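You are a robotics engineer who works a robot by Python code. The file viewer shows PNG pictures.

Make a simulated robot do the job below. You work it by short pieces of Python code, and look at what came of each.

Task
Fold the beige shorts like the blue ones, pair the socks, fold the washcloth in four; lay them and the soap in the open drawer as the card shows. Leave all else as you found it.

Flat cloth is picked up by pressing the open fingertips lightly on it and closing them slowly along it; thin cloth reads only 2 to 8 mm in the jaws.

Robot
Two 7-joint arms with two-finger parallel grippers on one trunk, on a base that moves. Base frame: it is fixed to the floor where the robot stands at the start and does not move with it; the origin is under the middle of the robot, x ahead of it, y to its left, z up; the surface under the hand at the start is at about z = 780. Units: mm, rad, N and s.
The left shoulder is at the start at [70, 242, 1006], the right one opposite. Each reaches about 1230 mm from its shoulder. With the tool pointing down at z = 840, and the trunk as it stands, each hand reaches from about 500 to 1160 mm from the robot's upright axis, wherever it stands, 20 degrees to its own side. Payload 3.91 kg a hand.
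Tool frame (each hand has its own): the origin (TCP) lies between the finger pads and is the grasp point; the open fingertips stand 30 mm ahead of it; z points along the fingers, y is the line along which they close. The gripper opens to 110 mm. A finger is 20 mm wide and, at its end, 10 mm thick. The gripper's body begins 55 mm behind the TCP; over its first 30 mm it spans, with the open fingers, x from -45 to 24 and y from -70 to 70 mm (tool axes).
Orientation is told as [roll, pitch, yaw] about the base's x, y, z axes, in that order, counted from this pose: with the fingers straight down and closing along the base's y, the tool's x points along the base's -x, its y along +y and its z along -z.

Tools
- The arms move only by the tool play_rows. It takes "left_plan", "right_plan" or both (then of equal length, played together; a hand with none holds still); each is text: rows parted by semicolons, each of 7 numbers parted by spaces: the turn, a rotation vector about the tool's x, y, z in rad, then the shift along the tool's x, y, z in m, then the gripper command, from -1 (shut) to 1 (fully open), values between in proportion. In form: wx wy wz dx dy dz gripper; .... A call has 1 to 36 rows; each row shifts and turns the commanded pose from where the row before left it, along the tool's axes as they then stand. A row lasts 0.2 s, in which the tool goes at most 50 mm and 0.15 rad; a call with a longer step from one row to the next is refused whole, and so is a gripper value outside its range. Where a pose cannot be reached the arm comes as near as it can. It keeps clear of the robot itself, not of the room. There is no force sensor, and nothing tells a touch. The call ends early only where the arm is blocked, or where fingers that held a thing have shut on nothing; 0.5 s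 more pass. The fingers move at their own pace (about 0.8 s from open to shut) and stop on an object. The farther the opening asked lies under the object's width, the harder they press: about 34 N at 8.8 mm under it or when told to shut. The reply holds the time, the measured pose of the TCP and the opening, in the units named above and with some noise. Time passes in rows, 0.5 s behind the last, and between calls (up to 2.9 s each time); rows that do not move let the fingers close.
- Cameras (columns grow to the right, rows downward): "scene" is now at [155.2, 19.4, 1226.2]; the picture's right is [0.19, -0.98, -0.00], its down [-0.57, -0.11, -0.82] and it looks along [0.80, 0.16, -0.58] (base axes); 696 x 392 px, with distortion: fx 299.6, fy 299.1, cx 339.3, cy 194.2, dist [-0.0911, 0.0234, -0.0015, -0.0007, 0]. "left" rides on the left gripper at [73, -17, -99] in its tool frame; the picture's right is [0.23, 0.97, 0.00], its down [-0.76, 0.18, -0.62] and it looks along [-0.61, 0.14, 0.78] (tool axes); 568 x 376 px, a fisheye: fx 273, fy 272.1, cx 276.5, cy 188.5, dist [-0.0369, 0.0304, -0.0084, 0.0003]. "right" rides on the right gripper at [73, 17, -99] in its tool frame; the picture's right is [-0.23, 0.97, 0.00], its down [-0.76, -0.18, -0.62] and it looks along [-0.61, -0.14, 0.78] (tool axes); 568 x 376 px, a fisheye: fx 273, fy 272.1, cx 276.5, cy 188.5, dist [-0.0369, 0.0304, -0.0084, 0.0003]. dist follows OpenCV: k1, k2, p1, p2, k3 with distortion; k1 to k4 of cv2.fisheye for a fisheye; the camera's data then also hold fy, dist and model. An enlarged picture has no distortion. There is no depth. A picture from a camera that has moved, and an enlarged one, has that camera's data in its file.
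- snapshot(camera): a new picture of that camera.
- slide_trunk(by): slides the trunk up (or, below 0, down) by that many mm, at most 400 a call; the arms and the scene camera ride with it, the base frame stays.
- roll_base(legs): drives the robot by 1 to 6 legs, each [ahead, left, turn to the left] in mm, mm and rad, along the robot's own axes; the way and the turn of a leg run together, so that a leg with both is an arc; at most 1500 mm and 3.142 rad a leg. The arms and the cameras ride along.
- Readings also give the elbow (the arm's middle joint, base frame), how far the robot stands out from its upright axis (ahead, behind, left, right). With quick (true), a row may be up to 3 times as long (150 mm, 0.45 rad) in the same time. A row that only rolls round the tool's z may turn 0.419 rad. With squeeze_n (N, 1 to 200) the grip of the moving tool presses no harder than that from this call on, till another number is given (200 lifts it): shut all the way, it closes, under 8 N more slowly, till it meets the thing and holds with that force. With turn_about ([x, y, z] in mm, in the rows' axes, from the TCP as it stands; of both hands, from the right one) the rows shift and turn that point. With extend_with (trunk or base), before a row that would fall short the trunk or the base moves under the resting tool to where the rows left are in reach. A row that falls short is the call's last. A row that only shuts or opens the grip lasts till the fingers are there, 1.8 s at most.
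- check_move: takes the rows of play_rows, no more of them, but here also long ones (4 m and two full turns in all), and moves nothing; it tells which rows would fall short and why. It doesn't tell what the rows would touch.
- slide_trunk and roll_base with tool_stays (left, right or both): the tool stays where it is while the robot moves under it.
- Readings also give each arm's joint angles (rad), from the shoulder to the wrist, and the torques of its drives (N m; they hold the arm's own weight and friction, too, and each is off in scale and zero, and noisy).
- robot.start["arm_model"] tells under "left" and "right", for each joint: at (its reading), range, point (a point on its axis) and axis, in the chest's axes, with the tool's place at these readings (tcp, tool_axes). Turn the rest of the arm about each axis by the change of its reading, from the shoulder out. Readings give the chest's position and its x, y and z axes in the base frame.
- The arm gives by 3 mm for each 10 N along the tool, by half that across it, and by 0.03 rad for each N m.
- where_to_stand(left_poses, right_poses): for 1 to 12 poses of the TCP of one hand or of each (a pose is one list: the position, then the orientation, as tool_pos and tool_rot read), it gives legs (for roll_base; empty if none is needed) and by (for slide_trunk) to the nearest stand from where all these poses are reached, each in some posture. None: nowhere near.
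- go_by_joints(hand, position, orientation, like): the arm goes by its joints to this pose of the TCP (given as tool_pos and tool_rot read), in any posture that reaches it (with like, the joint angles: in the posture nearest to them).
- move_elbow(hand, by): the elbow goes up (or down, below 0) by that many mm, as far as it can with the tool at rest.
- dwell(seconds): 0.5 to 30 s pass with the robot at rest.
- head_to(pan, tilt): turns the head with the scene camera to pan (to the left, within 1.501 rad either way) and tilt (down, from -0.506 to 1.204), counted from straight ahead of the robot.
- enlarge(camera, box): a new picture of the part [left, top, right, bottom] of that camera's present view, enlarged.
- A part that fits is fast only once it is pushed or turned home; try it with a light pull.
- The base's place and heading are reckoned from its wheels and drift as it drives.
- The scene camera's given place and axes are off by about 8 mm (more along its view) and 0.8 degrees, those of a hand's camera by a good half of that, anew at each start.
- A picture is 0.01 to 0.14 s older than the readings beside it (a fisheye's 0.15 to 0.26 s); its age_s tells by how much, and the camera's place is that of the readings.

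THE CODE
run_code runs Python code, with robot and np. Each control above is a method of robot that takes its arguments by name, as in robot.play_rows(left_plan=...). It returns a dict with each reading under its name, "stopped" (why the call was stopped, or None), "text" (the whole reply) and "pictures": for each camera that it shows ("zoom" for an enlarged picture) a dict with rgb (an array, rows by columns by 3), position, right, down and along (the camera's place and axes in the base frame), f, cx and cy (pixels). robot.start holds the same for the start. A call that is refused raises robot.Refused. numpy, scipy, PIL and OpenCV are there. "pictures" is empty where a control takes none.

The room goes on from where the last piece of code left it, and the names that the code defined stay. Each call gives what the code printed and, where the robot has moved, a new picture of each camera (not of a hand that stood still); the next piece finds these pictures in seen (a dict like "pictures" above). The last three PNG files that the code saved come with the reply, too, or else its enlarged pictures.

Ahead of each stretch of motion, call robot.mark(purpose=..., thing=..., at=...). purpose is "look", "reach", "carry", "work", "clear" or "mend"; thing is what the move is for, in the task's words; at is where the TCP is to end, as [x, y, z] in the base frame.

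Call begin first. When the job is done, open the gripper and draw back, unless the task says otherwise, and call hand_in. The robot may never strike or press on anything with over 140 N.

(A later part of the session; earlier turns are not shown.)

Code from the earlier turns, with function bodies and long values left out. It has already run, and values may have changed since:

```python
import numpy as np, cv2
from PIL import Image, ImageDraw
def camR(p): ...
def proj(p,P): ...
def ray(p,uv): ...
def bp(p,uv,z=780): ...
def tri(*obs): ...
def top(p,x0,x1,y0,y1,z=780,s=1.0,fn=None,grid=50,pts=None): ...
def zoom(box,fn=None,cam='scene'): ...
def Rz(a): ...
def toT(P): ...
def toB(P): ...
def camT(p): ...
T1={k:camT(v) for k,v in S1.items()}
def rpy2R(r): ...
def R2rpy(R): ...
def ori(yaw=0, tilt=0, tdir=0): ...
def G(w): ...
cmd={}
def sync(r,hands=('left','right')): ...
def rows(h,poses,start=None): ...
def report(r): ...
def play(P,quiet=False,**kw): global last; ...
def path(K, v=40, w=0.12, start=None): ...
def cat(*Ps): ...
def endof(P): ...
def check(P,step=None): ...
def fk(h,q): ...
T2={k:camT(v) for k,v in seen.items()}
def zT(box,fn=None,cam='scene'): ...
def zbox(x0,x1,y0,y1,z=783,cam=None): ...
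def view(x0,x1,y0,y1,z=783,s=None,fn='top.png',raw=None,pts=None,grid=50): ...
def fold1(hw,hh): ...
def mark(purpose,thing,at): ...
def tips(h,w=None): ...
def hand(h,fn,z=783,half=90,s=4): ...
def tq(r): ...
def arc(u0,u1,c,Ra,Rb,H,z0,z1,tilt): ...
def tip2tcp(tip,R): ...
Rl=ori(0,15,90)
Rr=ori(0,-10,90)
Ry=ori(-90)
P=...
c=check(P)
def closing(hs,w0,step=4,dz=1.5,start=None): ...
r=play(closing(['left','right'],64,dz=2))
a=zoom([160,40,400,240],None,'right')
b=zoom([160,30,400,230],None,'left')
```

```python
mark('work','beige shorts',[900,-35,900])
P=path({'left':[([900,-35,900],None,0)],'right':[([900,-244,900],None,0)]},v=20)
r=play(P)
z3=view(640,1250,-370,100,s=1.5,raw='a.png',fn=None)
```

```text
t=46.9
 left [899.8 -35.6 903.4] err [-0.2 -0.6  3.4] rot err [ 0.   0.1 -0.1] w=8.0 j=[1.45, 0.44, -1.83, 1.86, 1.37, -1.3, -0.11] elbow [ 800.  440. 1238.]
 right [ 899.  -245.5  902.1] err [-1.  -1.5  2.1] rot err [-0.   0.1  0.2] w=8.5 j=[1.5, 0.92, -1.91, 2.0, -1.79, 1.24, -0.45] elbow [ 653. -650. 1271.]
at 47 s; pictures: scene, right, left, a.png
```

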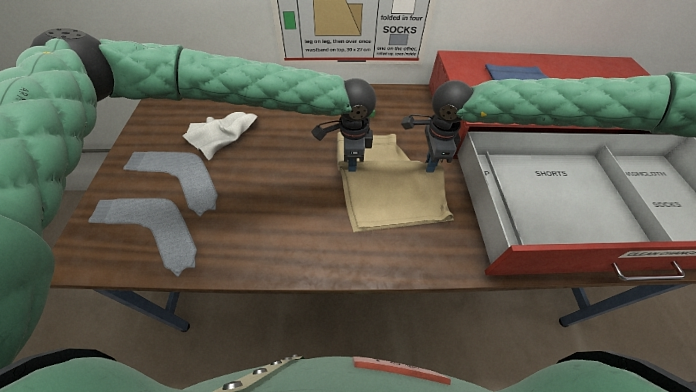

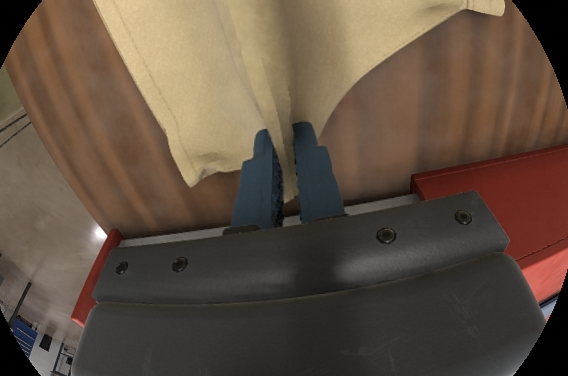

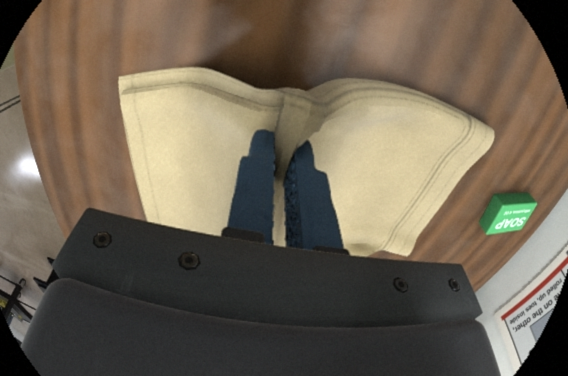

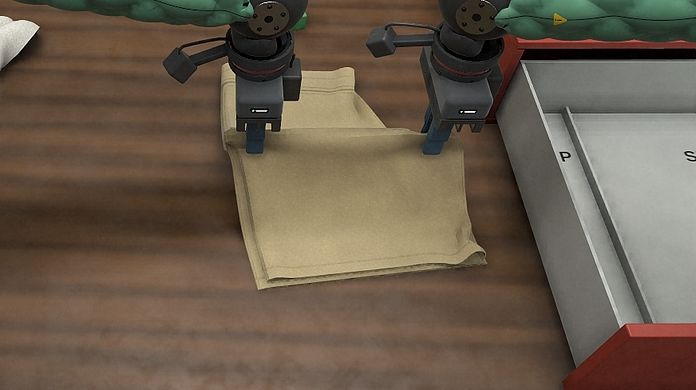

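```python
mark('work','beige shorts',[1000,-35,1018])
P=path({'left':[([1000,-35,1018],None,0)],'right':[([1000,-244,1018],None,0)]},v=25)
r=play(P)
zoom([290,100,480,250],'a.png');
```

```text
t=49.1
 left [ 999.8  -36.  1021.2] err [-0.2 -1.   3.2] rot err [-0.  -0.2 -0.2] w=8.0 j=[1.58, 0.41, -1.74, 1.7, 1.54, -1.4, -0.29] elbow [ 810.  428. 1301.]
 right [ 999.1 -245.  1020.4] err [-0.9 -1.   2.4] rot err [-0.   0.1  0.2] w=8.5 j=[1.64, 0.85, -1.82, 1.83, -1.59, 1.36, -0.6] elbow [ 681. -626. 1322.]
at 49 s; pictures: scene, right, left, a.png
```

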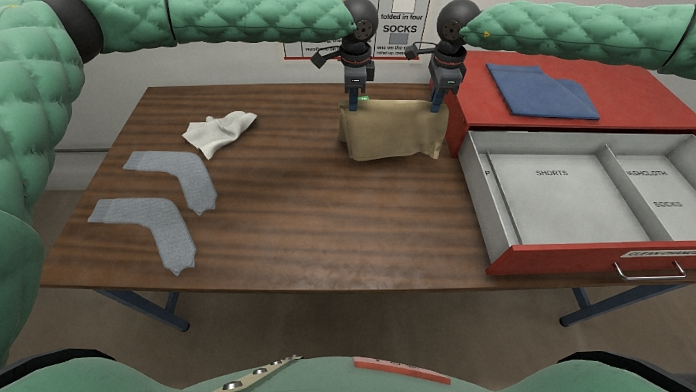

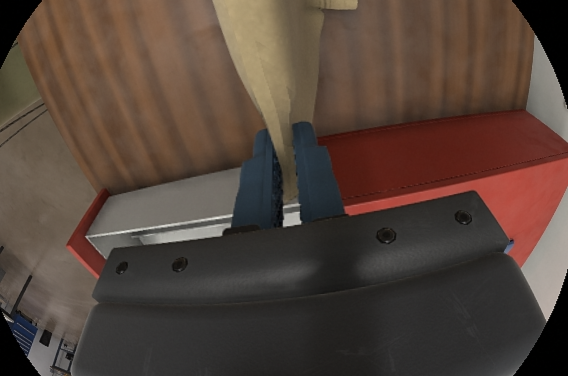

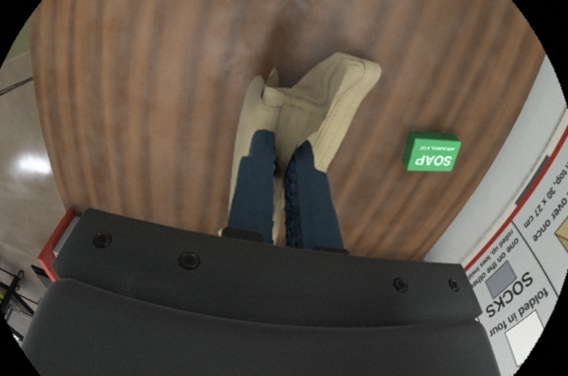

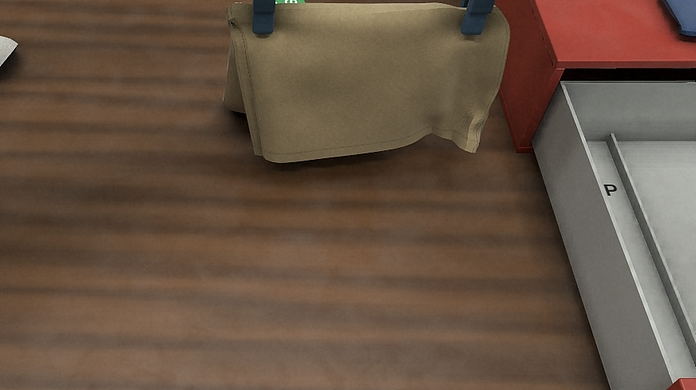

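```python
mark('work','beige shorts',[719,-35,825])
def lay(v,pts,yaw=-90):
    out=[]
    for u,z,t in pts:
        R=ori(yaw,t,0); out.append((tip2tcp([u,v,z],R),R,0))
    return out
pts=[(935,957,8),(855,900,20),(790,846,34),(740,804,45)]
P=path({'left':lay(-35,pts),'right':lay(-244,pts)},v=[24,26,24,18])
c=check(P)
if 'every row' in c['text']:
    r=play(P)
    z3=view(640,1150,-370,100,s=1.7,raw='a.png')
```

```text
right hand would fall short: row 14, 15, 16, 17 (row 14: joint 5 at its end (1 is at the shoulder); short by 20.0 mm and 0.052 rad; another posture of the arm reaches the last pose; with extend_with the robot looks for a place from which the rows are in reach)
at 49 s; pictures: scene
```

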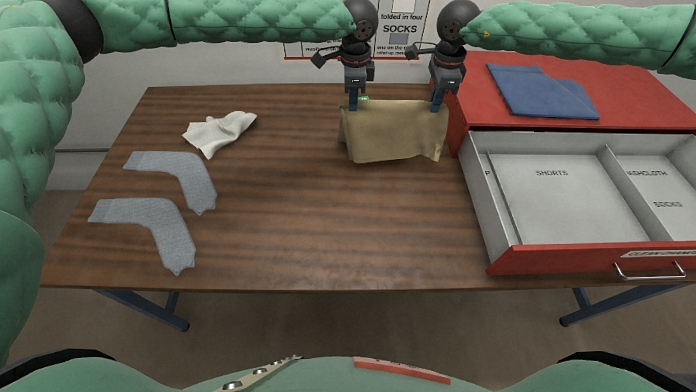

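```python
for T in (36,32,28,24):
    pts=[(935,957,T*0.2),(855,900,T*0.45),(792,846,T*0.75),(742,802,T)]
    P=path({'left':lay(-35,pts),'right':lay(-244,pts)},v=[24,26,24,18])
    print(T); c=check(P)
    if 'every row' in c['text']: break
T=T-3
pts=[(935,957,T*0.2),(855,900,T*0.45),(792,846,T*0.75),(742,802,T)]
P=path({'left':lay(-35,pts),'right':lay(-244,pts)},v=[24,26,24,18]); c=check(P)
if 'every row' in c['text']:
    r=play(P)
    z3=view(640,1150,-370,100,s=1.7,raw='a.png')
```

```text
36
right hand would fall short: row 15, 16 (row 15: joint 5 at its end (1 is at the shoulder); short by 11.0 mm and 0.035 rad; another posture of the arm reaches the last pose; with extend_with the robot looks for a place from which the rows are in reach)
32
right hand would fall short: row 16 (row 16: joint 5 at its end (1 is at the shoulder); short by 5.0 mm and 0.017 rad; another posture of the arm reaches the last pose; with extend_with the robot looks for a place from which the rows are in reach)
28
every row is in reach
every row is in reach
t=55.5
 left [728.6 -35.3 832.3] err [-0.7 -0.3  3.1] rot err [ 0.1  0.  -0.1] w=7.8 j=[1.34, 0.38, -2.06, 2.22, 0.63, -1.46, 0.49] elbow [ 798.  412. 1174.]
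 right [ 728.2 -244.8  832. ] err [-1.1 -0.8  2.8] rot err [ 0.2 -0.1  0. ] w=8.0 j=[1.27, 1.06, -2.05, 2.39, -2.72, 1.21, 0.09] elbow [ 571. -698. 1205.]
at 55 s; pictures: scene, right, left, a.png, top.png
```

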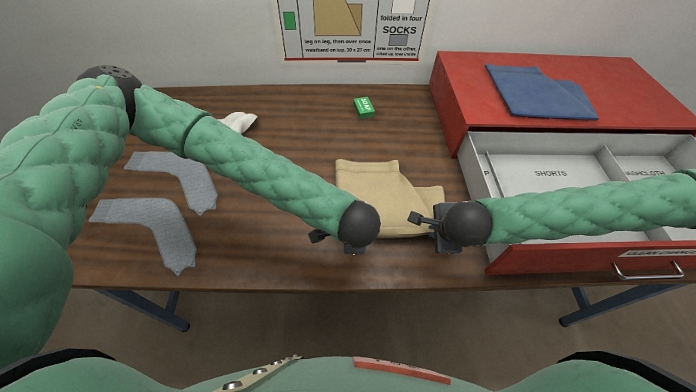

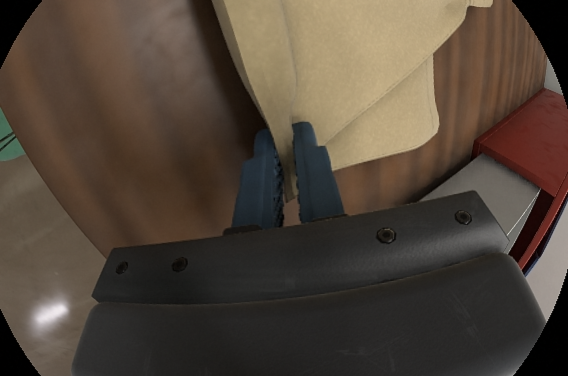

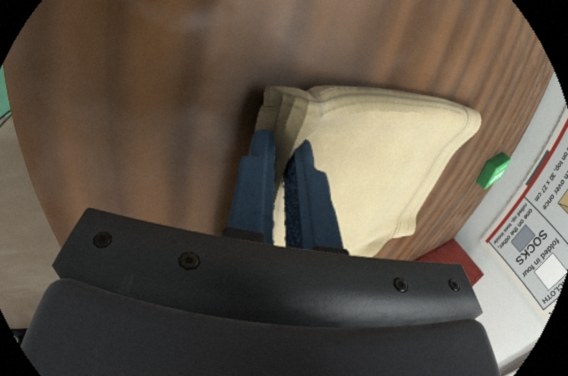

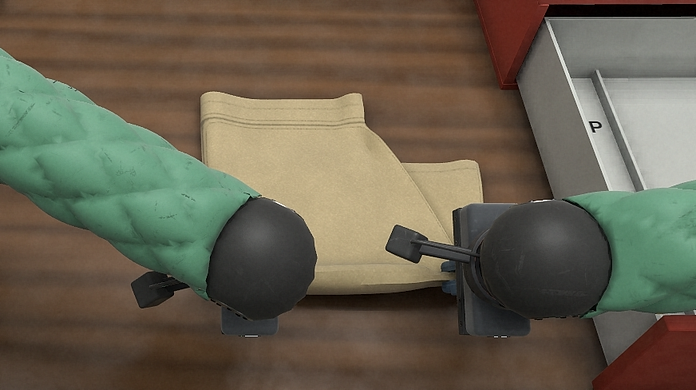

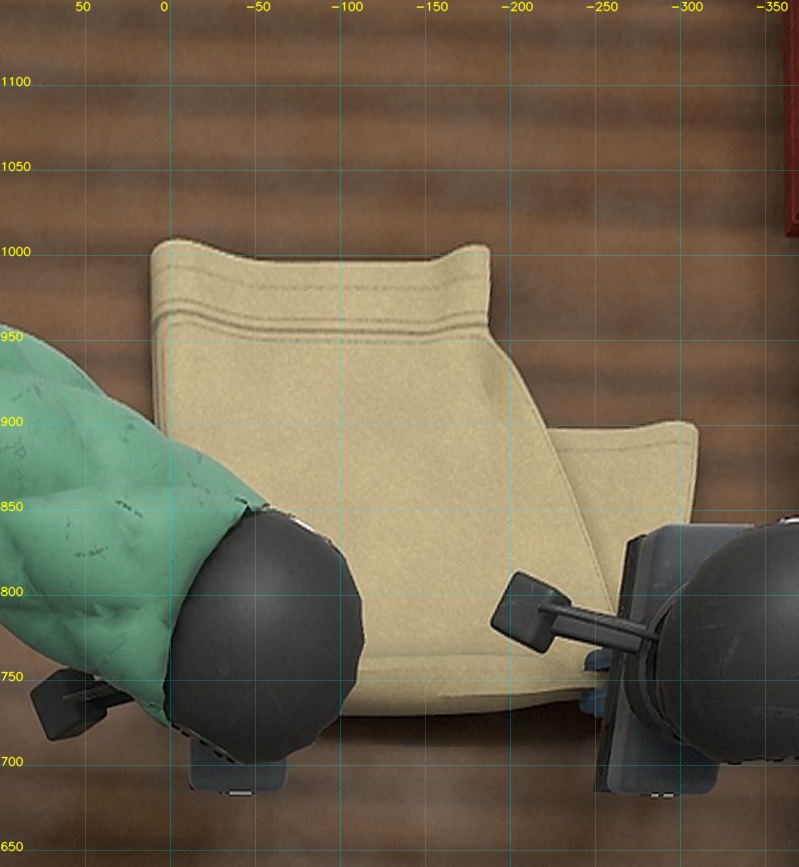

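```python
pts=[(720,799,22)]
P=path({'left':lay(-35,pts),'right':lay(-244,pts)},v=10)
e=endof(P); P=cat(P,{h:[(e[h][0]+[0,0,2],e[h][1],36)] for h in e})
Q=path({'left':[([692,-35,848],ori(-90,14,0),40),([760,40,1000],ori(-70),50)],'right':[([692,-244,848],ori(-90,14,0),40),([760,-244,1000],ori(-70),50)]},v=[14,40],start=endof(P))
c=check(cat(P,Q))
if 'every row' in c['text']:
    r=play(P)
    mark('clear','beige shorts',[760,40,1000])
    r=play(Q)
    z3=view(640,1150,-370,100,s=1.7,raw='a.png',z=792)
```

```text
every row is in reach
t=57.1
 left [707.9 -34.9 831.7] err [-0.9  0.1  2.9] rot err [ 0.2 -0.  -0.1] w=35.8 j=[1.33, 0.38, -2.05, 2.24, 0.67, -1.47, 0.49] elbow [ 796.  412. 1167.]
 right [ 707.4 -245.   831.3] err [-1.3 -1.   2.5] rot err [ 0.  -0.   0.2] w=36.0 j=[1.26, 1.07, -2.05, 2.41, -2.68, 1.22, 0.07] elbow [ 567. -701. 1204.]
t=59.5
 left [ 759.1   39.5 1003.1] err [-0.9 -0.5  3.1] rot err [-0.  -0.2 -0.2] w=49.8 j=[1.51, 0.64, -1.76, 2.28, 1.38, -1.44, 0.43] elbow [ 755.  536. 1272.]
 right [ 758.2 -245.1 1002. ] err [-1.8 -1.1  2. ] rot err [ 0.1 -0.2 -0.2] w=50.0 j=[1.65, 1.08, -1.93, 2.37, -1.77, 1.34, -0.61] elbow [ 585. -701. 1316.]
at 60 s; pictures: scene, right, left, a.png, top.png
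```

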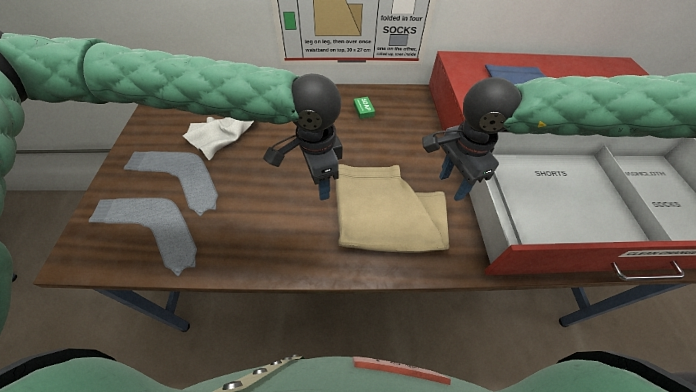

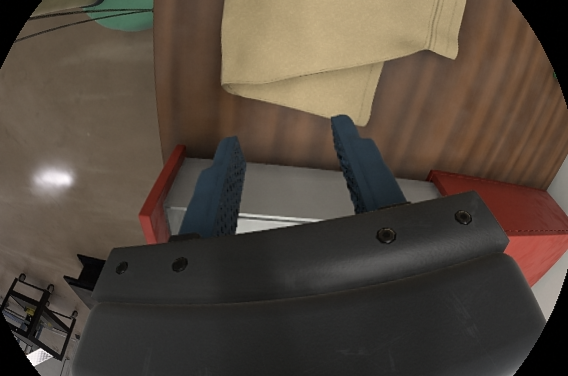

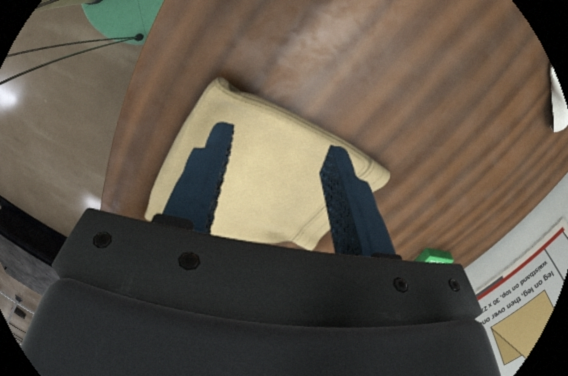

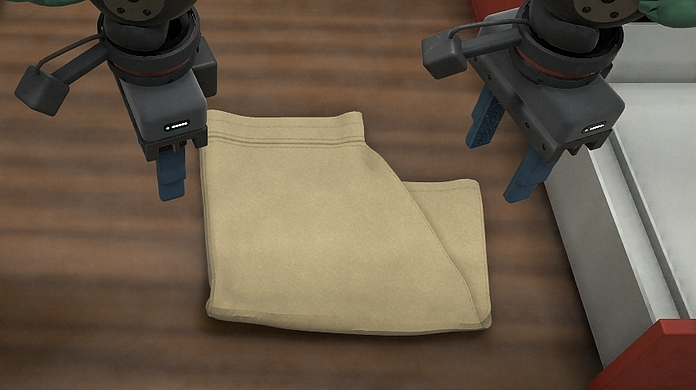

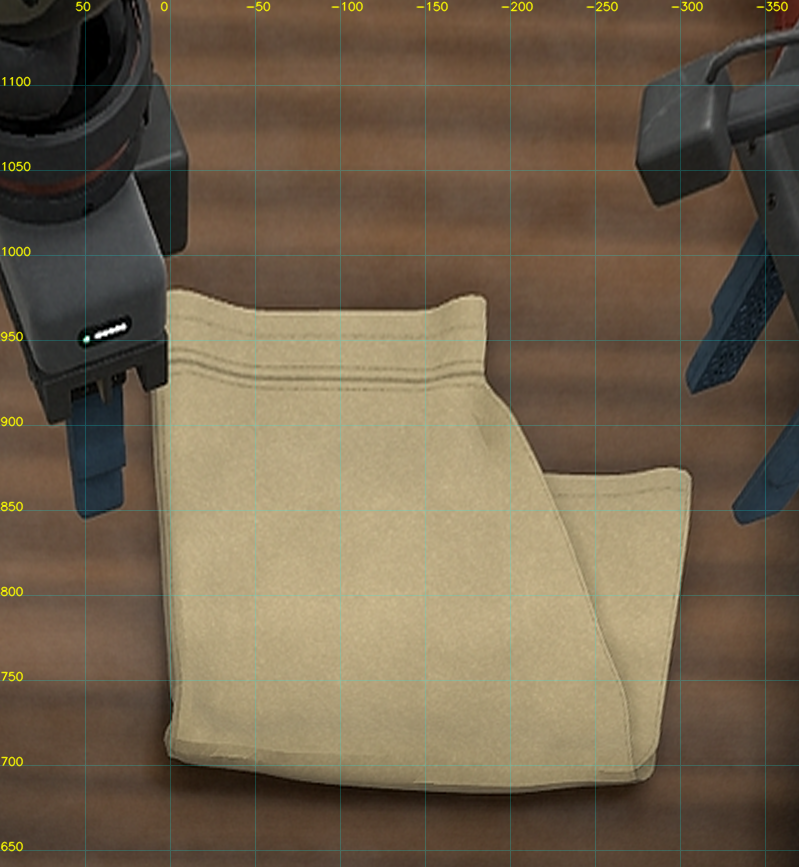

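```python
zs=view(600,1300,250,830,s=1.5,raw='a.png')
zoom([175,100,275,165],'b.png');
```

```text
at 60 s; pictures: a.png, top.png, b.png
```

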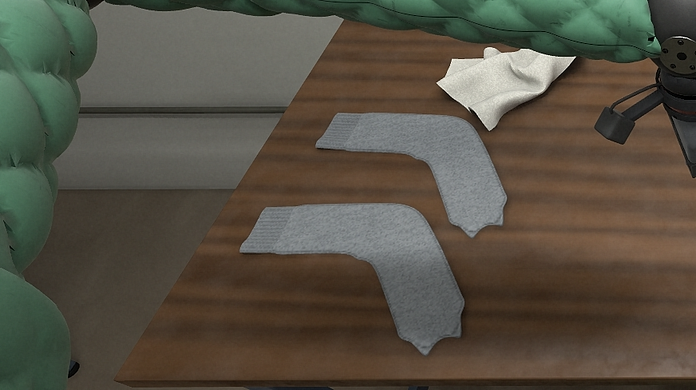

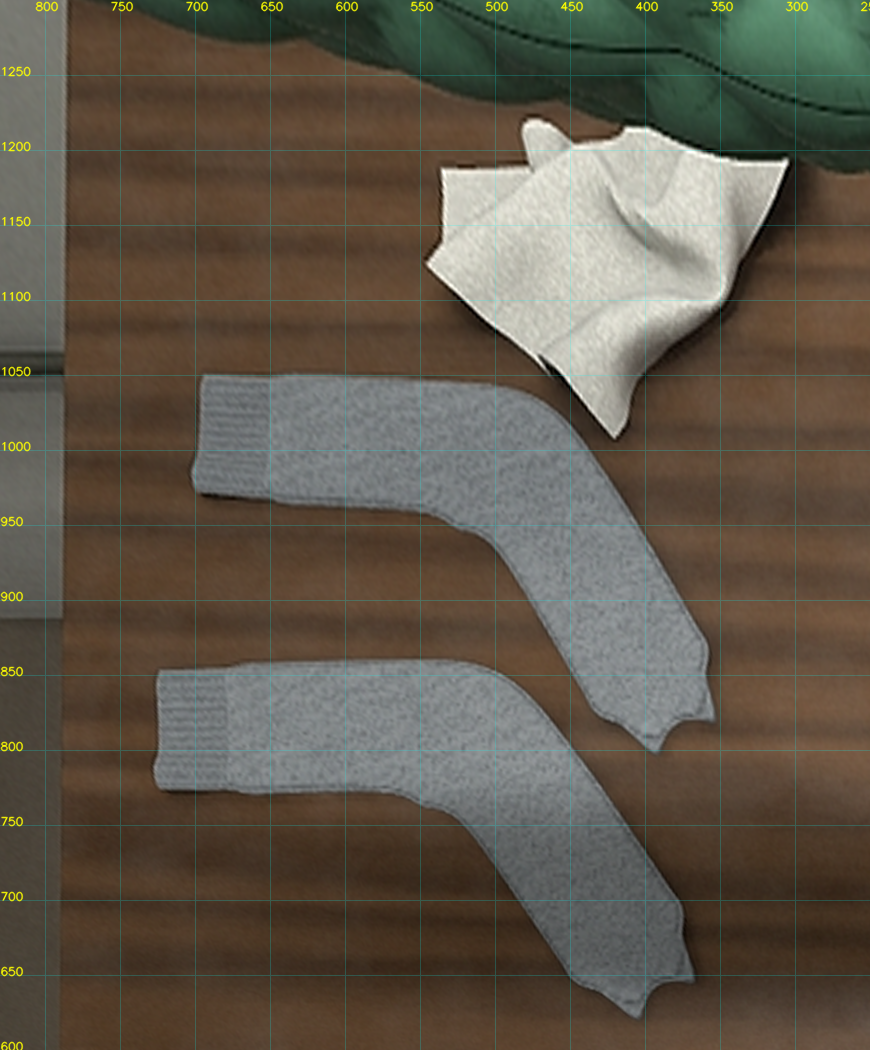

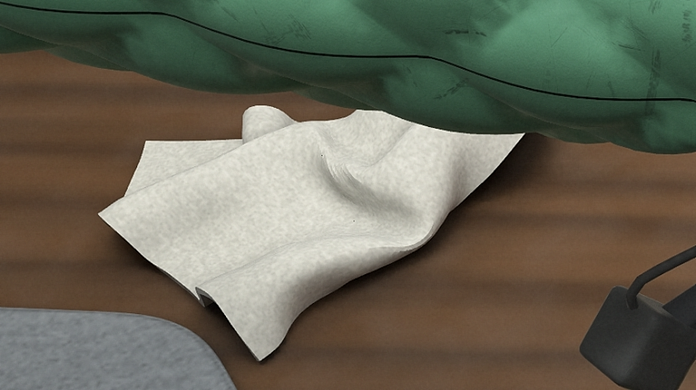

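```python
print('other foot',bp(T2['scene'],[12,278],0),'table feet',bp(T2['scene'],[[187,330],[563,324]],0))
print(bp(T1['left'],[[505,110],[567,170]],0))
im=top(T2['left'],-300,1800,300,2600,z=0,s=0.35,grid=200,fn='floor.png')
def sockmasks(p,x0=590,x1=1100,y0=300,y1=780,s=2):
    im=top(p,x0,x1,y0,y1,z=783,s=s,grid=0).astype(int)
    m=((im[...,2]>=im[...,0]-2)&(im.sum(2)>130)&(im.sum(2)<520)).astype(np.uint8)
    m=cv2.morphologyEx(m,cv2.MORPH_OPEN,np.ones((5,5)))
    n,l,st,c=cv2.connectedComponentsWithStats(m); out=[]
    for i in np.argsort(-st[1:,4])[:2]+1:
        cs=max(cv2.findContours((l==i).astype(np.uint8),cv2.RETR_EXTERNAL,cv2.CHAIN_APPROX_NONE)[0],key=len)[:,0]
        out.append(np.c_[x1-cs[:,1]/s,y1-cs[:,0]/s])
    return sorted(out,key=lambda c:c[:,0].mean())
from scipy.spatial import cKDTree
def icp(a,b):
    R=np.eye(2); t=b.mean(0)-a.mean(0); T=cKDTree(b)
    for i in range(60):
        d,j=T.query(a@R.T+t); q=b[j]; U,_,V=np.linalg.svd((a-a.mean(0)).T@(q-q.mean(0))); R=V.T@U.T; t=q.mean(0)-R@a.mean(0)
    return R,t,d.mean()
near,far=sockmasks(zs); R,t,d=icp(far,near); print(np.degrees(np.arctan2(R[1,0],R[0,0])),t,d)
```

```text
other foot [[ 858.6 1789.9    0. ]] table feet [[  628.5   727.6     0. ]
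 [  637.8 -1099.3     0. ]]
[[ 859.2 1783.7   -0. ]
 [1185.6 3212.     0. ]]
3.90892766301985 [-147.2  -40.8] 0.5044605676882438
at 60 s; pictures: floor.png
```

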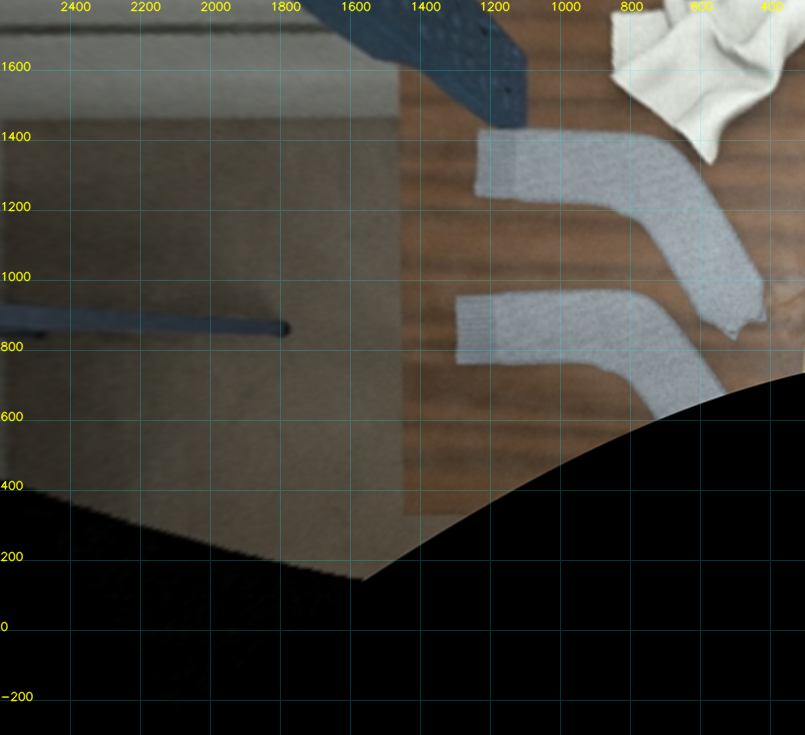

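```python
mark('reach','socks',[760,340,1000])
r=robot.roll_base(legs=[[0,300,0]]); last=r; print(r['robot x, y, heading'],toT([*r['robot x, y, heading'][:2],0]))
sync(r); report(r)
zs=view(590,1300,250,830,s=1.4,raw='a.png')
```

```text
[178.7, 342.5, 0.157] [228.8 311.3   0. ]
t=61.9
 left [ 759.9  349.  1003.3] err [0. 0. 0.] rot err [0. 0. 0.] w=49.8 j=[1.51, 0.64, -1.76, 2.28, 1.38, -1.43, 0.43] elbow [ 754.  847. 1274.]
 right [ 760.5   64.8 1001.9] err [0. 0. 0.] rot err [0. 0. 0.] w=50.0 j=[1.65, 1.08, -1.93, 2.37, -1.77, 1.34, -0.61] elbow [ 588. -391. 1317.]
at 62 s; pictures: scene, right, left, a.png, top.png
```

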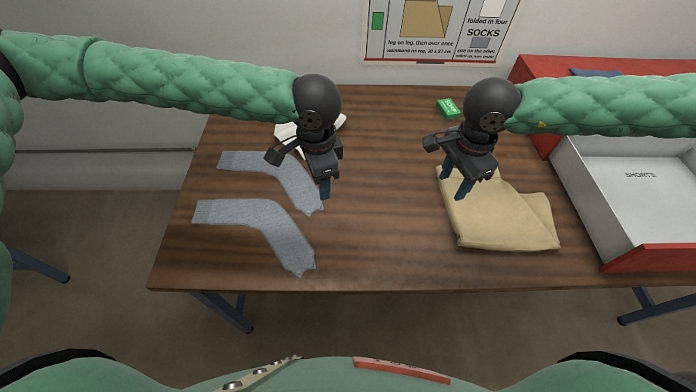

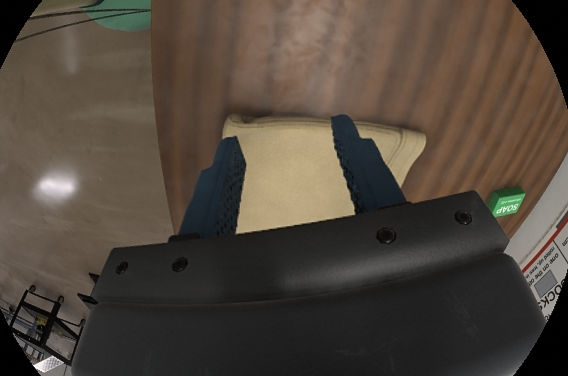

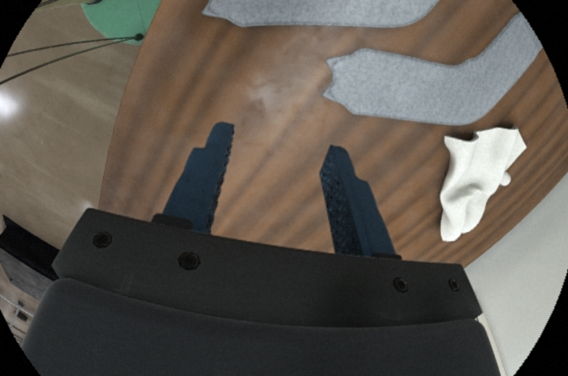

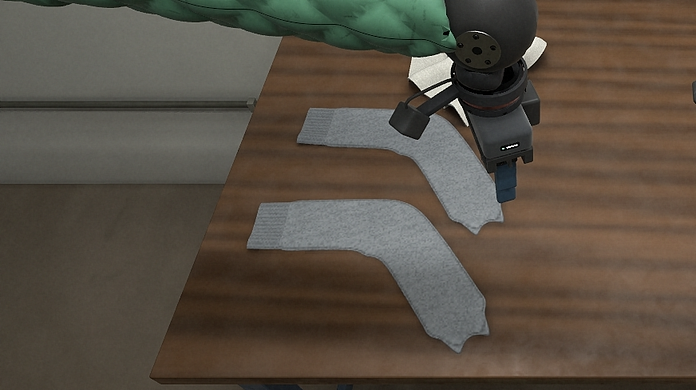

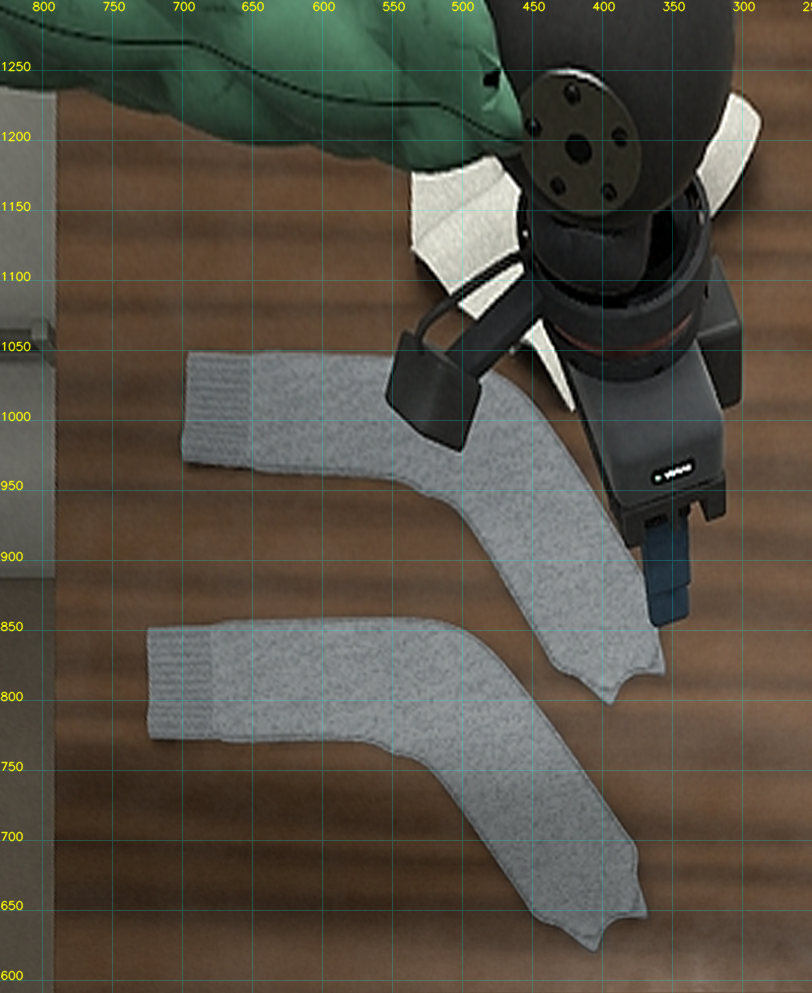

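```python
Rs,ts=R,t
gl=np.array([1007,664.]); gr=np.array([853,401.])
dl=np.array([-0.065,-0.998]); dr=np.array([0.85,0.527])
mark('reach','socks',[*gl,807])
P=path({'left':[([985,640,890],ori(-3.7),40),([*gl,830],None,40),([*gl,806.5],None,40)],
        'right':[([845,375,890],ori(-58.2),40),([*gr,830],None,40),([*gr,806.5],None,40)]},v=[45,25,9],w=0.14)
c=check(P)
def pinch(D,w0,step=4,dz=1.5,wend=4):
    # D: {hand: xy-direction toward the finger that is to stay put, or None}
    ws=list(np.arange(w0-step,13,-step))+[0]; n=len(ws); out={}
    for h,d in D.items():
        d=np.zeros(3) if d is None else np.r_[d,0][:3]
        L=[(cmd[h][0]+d*(w0-max(w,wend))/2+[0,0,dz*(i+1)/n],cmd[h][1],w) for i,w in enumerate(ws)]
        out[h]=L+[L[-1]]
    return out
if 'every row' in c['text']:
    r=play(P); tq(r)
    mark('work','socks',[*(gl+18*dl),808])
    r=play(pinch({'left':dl,'right':dr},40,step=3.5,dz=1)); tq(r)
```

```text
every row is in reach
t=65.8
 left [1007.6  666.1  812.4] err [0.6 2.1 5.9] rot err [0. 0. 0.] w=39.5 j=[1.3, 0.91, -1.76, 1.63, 1.36, -1.18, 0.71] elbow [ 646.  958. 1205.]
 right [852.7 403.6 811.6] err [-0.3  2.6  5.1] rot err [-0.1 -0.2 -0.2] w=40.0 j=[1.37, 0.31, -1.93, 1.8, -1.88, 1.22, -0.54] elbow [ 814.  -63. 1191.]
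{'left': [32.2, 10.2, 12.4, -0.1, -0.6, 0.6, -0.6], 'right': [27.9, -3.4, 12.6, 4.4, 0.5, -0.1, 0.2]}
t=67.8
 left [1007.   649.7  812.4] err [1.2 3.7 4.9] rot err [ 0.3 -0.2  0.3] w=6.0 j=[1.31, 0.89, -1.77, 1.64, 1.35, -1.18, 0.75] elbow [ 654.  951. 1206.]
 right [868.2 413.8 811.7] err [-0.1  3.3  4.2] rot err [-0.2  0.   0.2] w=3.0 j=[1.37, 0.29, -1.92, 1.76, -1.86, 1.22, -0.57] elbow [ 817.  -52. 1190.]
{'left': [32.0, 7.4, 10.2, 3.5, 0.6, 0.6, -0.3], 'right': [29.9, -4.4, 14.7, 4.4, -0.2, -0.1, 0.2]}
at 68 s; pictures: scene, right, left
```

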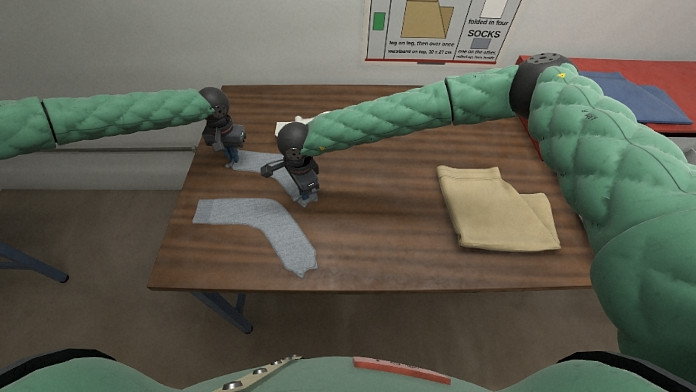

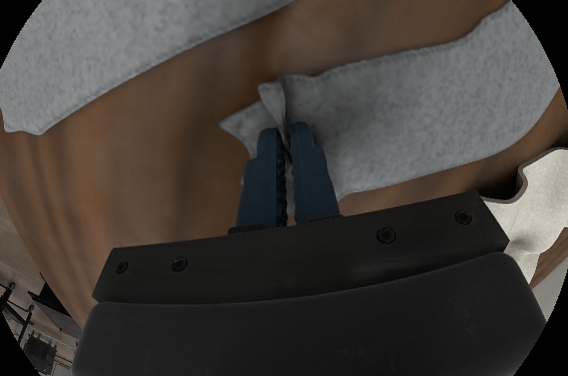

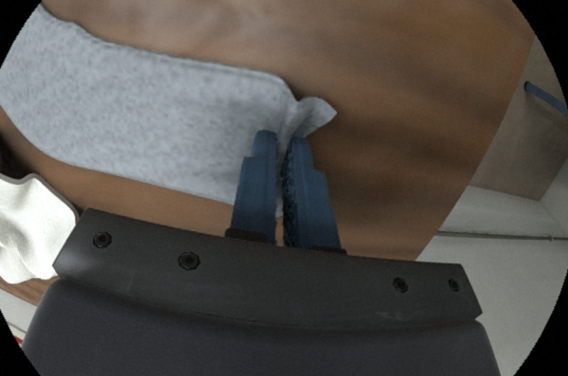

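```python
K={}
ang=np.degrees(np.arctan2(Rs[1,0],Rs[0,0]))
for h,y0 in (('left',-3.7),('right',-58.2)):
    a=cmd[h][0][:2]; b=Rs@a+ts
    K[h]=[([*(a+(b-a)*s),z],ori(y0+ang*s),0) for s,z in ((0.12,860),(0.45,900),(0.8,868),(1.0,820))]
    print(h,b)
P=path(K,v=[20,24,20,14]); c=check(P)
if 'every row' in c['text']:
    mark('carry','socks',K['left'][-1][0]); r=play(P)
    zs=view(590,1100,300,800,s=1.8,raw='a.png')
```

```text
left [812.2 672.3]
right [691.1 427.9]
every row is in reach
t=72.2
 left [811.8 673.7 819. ] err [-0.5  1.3 -1. ] rot err [0. 0. 0.] w=3.2 j=[1.28, 1.16, -1.85, 2.08, 1.17, -1.16, 1.02] elbow [ 533. 1036. 1226.]
 right [691.2 429.3 819.6] err [ 0.1  1.3 -0.4] rot err [-0.2  0.  -0.4] w=3.0 j=[1.34, 0.25, -1.99, 2.06, -2.01, 1.28, -0.26] elbow [ 817.  -29. 1173.]
at 72 s; pictures: scene, right, left, a.png, top.png
```

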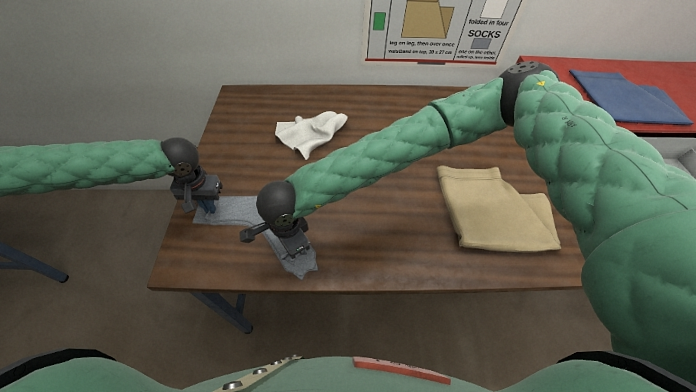

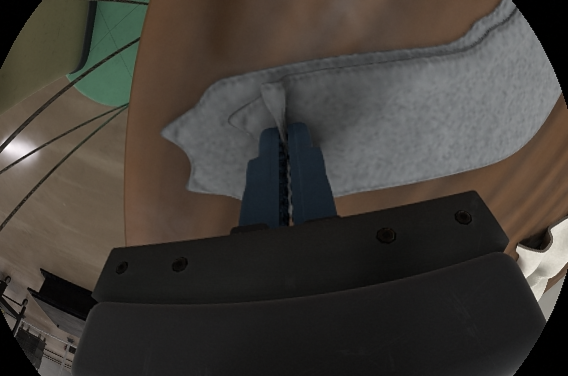

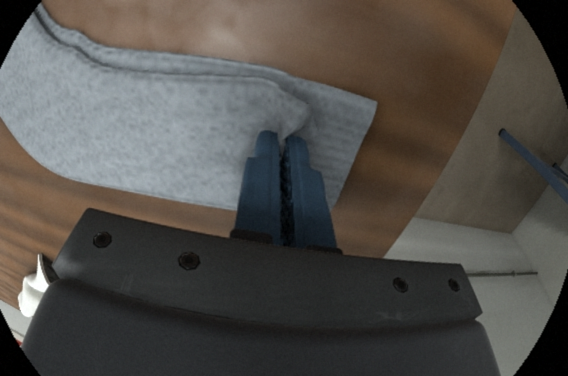

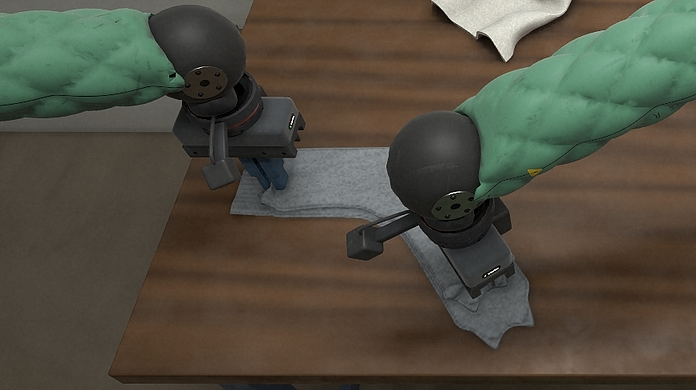

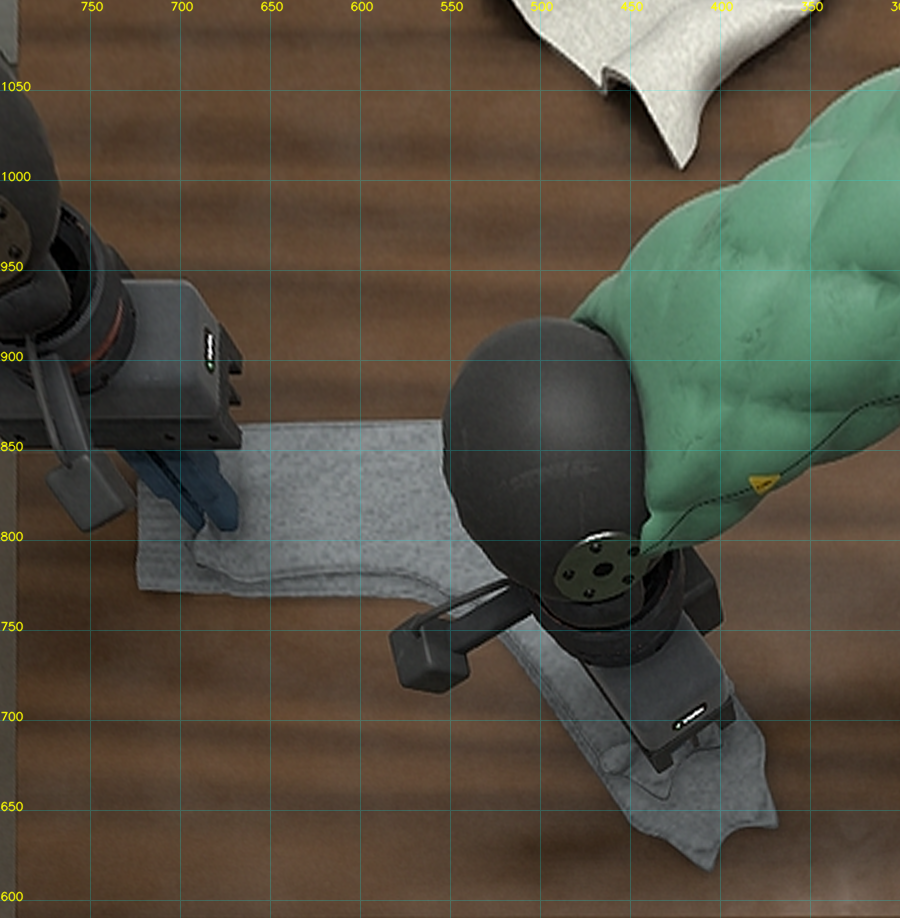

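```python
dl2=Rs@dl; dr2=Rs@dr
a=cmd['left'][0]+[-6,0,-2]; b=cmd['right'][0]+[-5,1,-3]
P=path({'left':[(a,None,0)],'right':[(b,None,0)]},v=6)
op={h:[(p-np.r_[d,0]*(w-4)/2,cmd[h][1],w) for w in (14,24,34,44,44)] for h,p,d in (('left',a,dl2),('right',b,dr2))}
P=cat(P,op)
Q=path({'left':[(op['left'][-1][0]+[0,5,40],None,44),([760,640,960],ori(-20),44)],'right':[(op['right'][-1][0]+[0,-5,40],None,44),([720,260,960],ori(-50),44)]},v=[20,40],start=endof(P))
c=check(cat(P,Q))
if 'every row' in c['text']:
    r=play(P,quiet=True); mark('clear','socks',[760,640,960]); r=play(Q)
    zs=view(590,900,330,760,s=2.2,raw='a.png',z=786)
```

```text
every row is in reach
t=76.2
 left [759.2 642.  958.9] err [-0.8  2.  -1.1] rot err [-0.2 -0.2 -0.1] w=43.5 j=[1.42, 1.26, -1.77, 2.32, 1.29, -1.35, 0.75] elbow [ 497. 1057. 1271.]
 right [719.9 262.3 960.3] err [-0.1  2.3  0.3] rot err [-0.1  0.1 -0.1] w=44.2 j=[1.57, 0.62, -1.94, 2.33, -1.84, 1.31, -0.52] elbow [ 762. -217. 1295.]
at 76 s; pictures: scene, right, left, a.png, top.png
```

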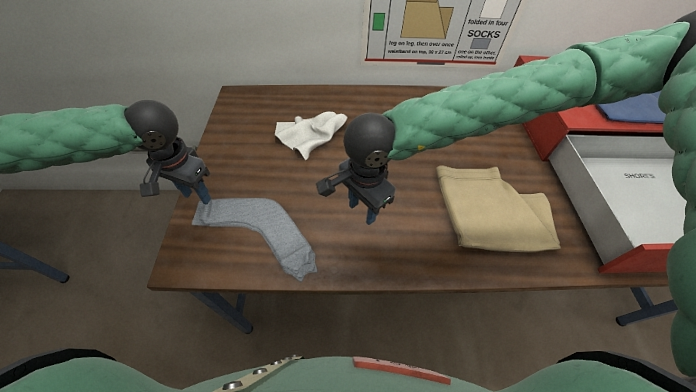

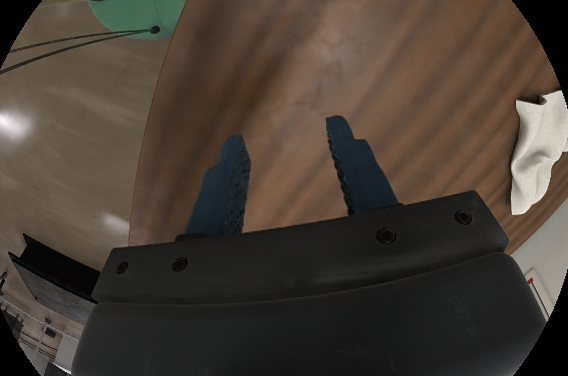

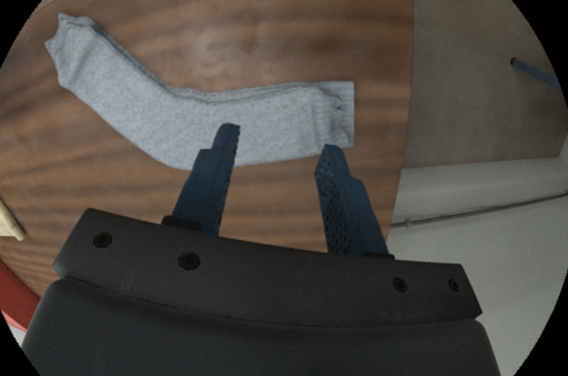

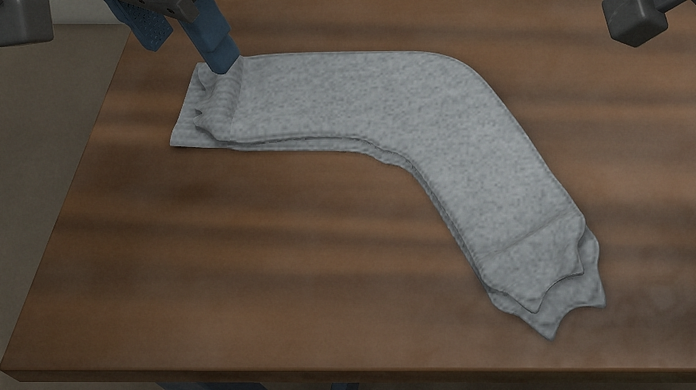

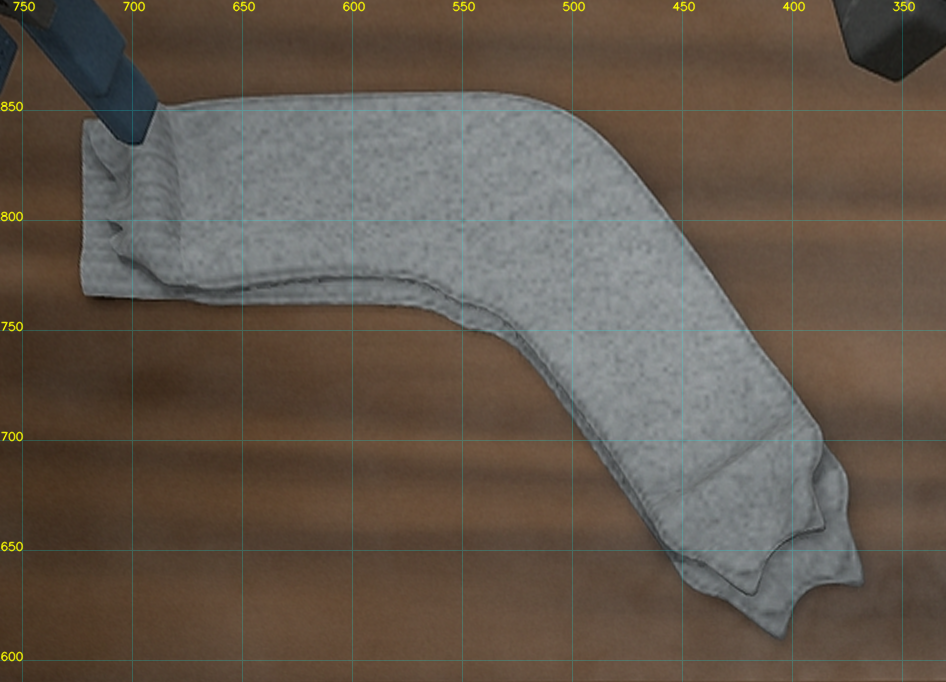

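```python
ad=35.5; d=np.array([np.cos(np.radians(ad)),np.sin(np.radians(ad))]); o=np.array([623,388.])
def sp(s,z,t,w,yaw=ad,lat=0):
    R=ori(yaw,t,ad); p=o+d*s+lat*np.array([-d[1],d[0]])
    return (tip2tcp([p[0],p[1]-2,z],R),R,w)
A=path({'left':[sp(35,860,28,38),sp(52,810,35,38),sp(52,787,35,38)],'right':[([740,150,990],None,44),([745,130,995],None,44),([745,128,995],None,44)]},v=[45,22,9],w=0.14)
B=path({'left':[sp(58,815,18,0),sp(85,830,-15,0),sp(110,816,-45,0),sp(120,801,-60,0)]},v=14,w=0.13,start=endof(A))
B['right']=[A['right'][-1]]*len(B['left'])
print(len(A['left']),len(B['left'])); c=check(cat(A,B))
```

```text
14 15
every row is in reach
at 76 s; pictures: scene
```

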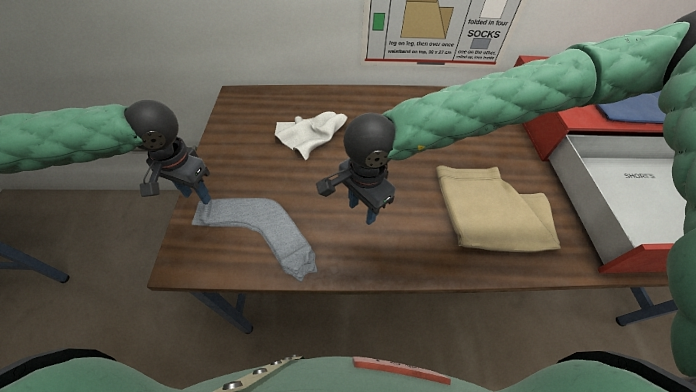

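```python
mark('reach','socks',A['left'][-1][0])
r=play(A); tq(r)
```

```text
t=80.0
 left [650.1 405.8 813.6] err [-1.2 -0.4  2. ] rot err [ 0.1 -0.1  0. ] w=37.5 j=[1.03, 0.57, -1.96, 2.35, 0.4, -1.97, 2.48] elbow [ 698.  816. 1052.]
 right [744.9 129.4 995.7] err [-0.1  1.4  0.7] rot err [ 0.   0.  -0.2] w=44.2 j=[1.66, 0.93, -1.97, 2.38, -1.78, 1.31, -0.79] elbow [ 653. -344. 1327.]
{'left': [27.9, 7.5, 8.1, 10.3, 0.4, 0.5, -0.5], 'right': [24.8, -6.3, 16.1, 6.1, 0.5, 0.2, 0.2]}
at 80 s; pictures: scene, right, left
```

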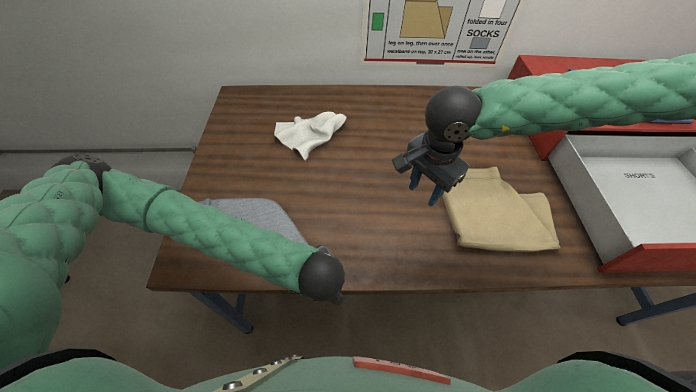

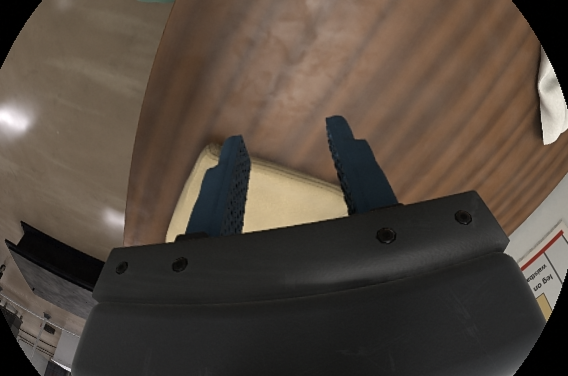

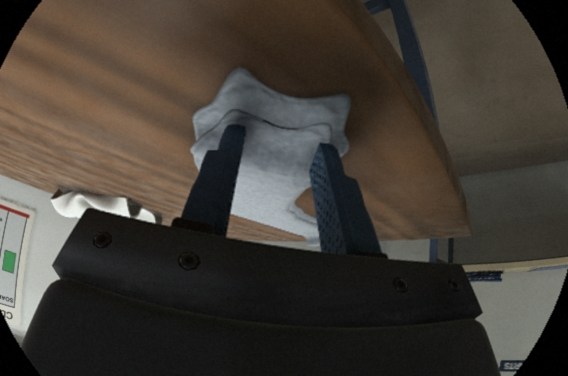

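```python
mark('work','socks',cmd['left'][0])
r=play(pinch({'left':None},38,step=3.5,dz=0.8)); tq(r)
zoom([170,40,390,220],'a.png','left');
```

```text
t=88.2
 left [650.1 405.9 813.8] err [-1.2 -0.3  1.4] rot err [ 0.1 -0.1 -0.1] w=6.5 j=[1.03, 0.57, -1.96, 2.35, 0.4, -1.97, 2.48] elbow [ 698.  816. 1051.]
 right [745.1 130.1 995.3] err [0.1 2.1 0.3] rot err [ 0.   0.  -0.2] w=44.2 j=[1.66, 0.93, -1.97, 2.38, -1.78, 1.31, -0.79] elbow [ 654. -343. 1327.]
{'left': [29.0, 8.7, 9.7, 11.2, -0.0, -0.2, -0.3], 'right': [25.3, -4.3, 15.8, 5.8, 0.6, 0.1, 0.3]}
at 88 s; pictures: scene, left, a.png
```

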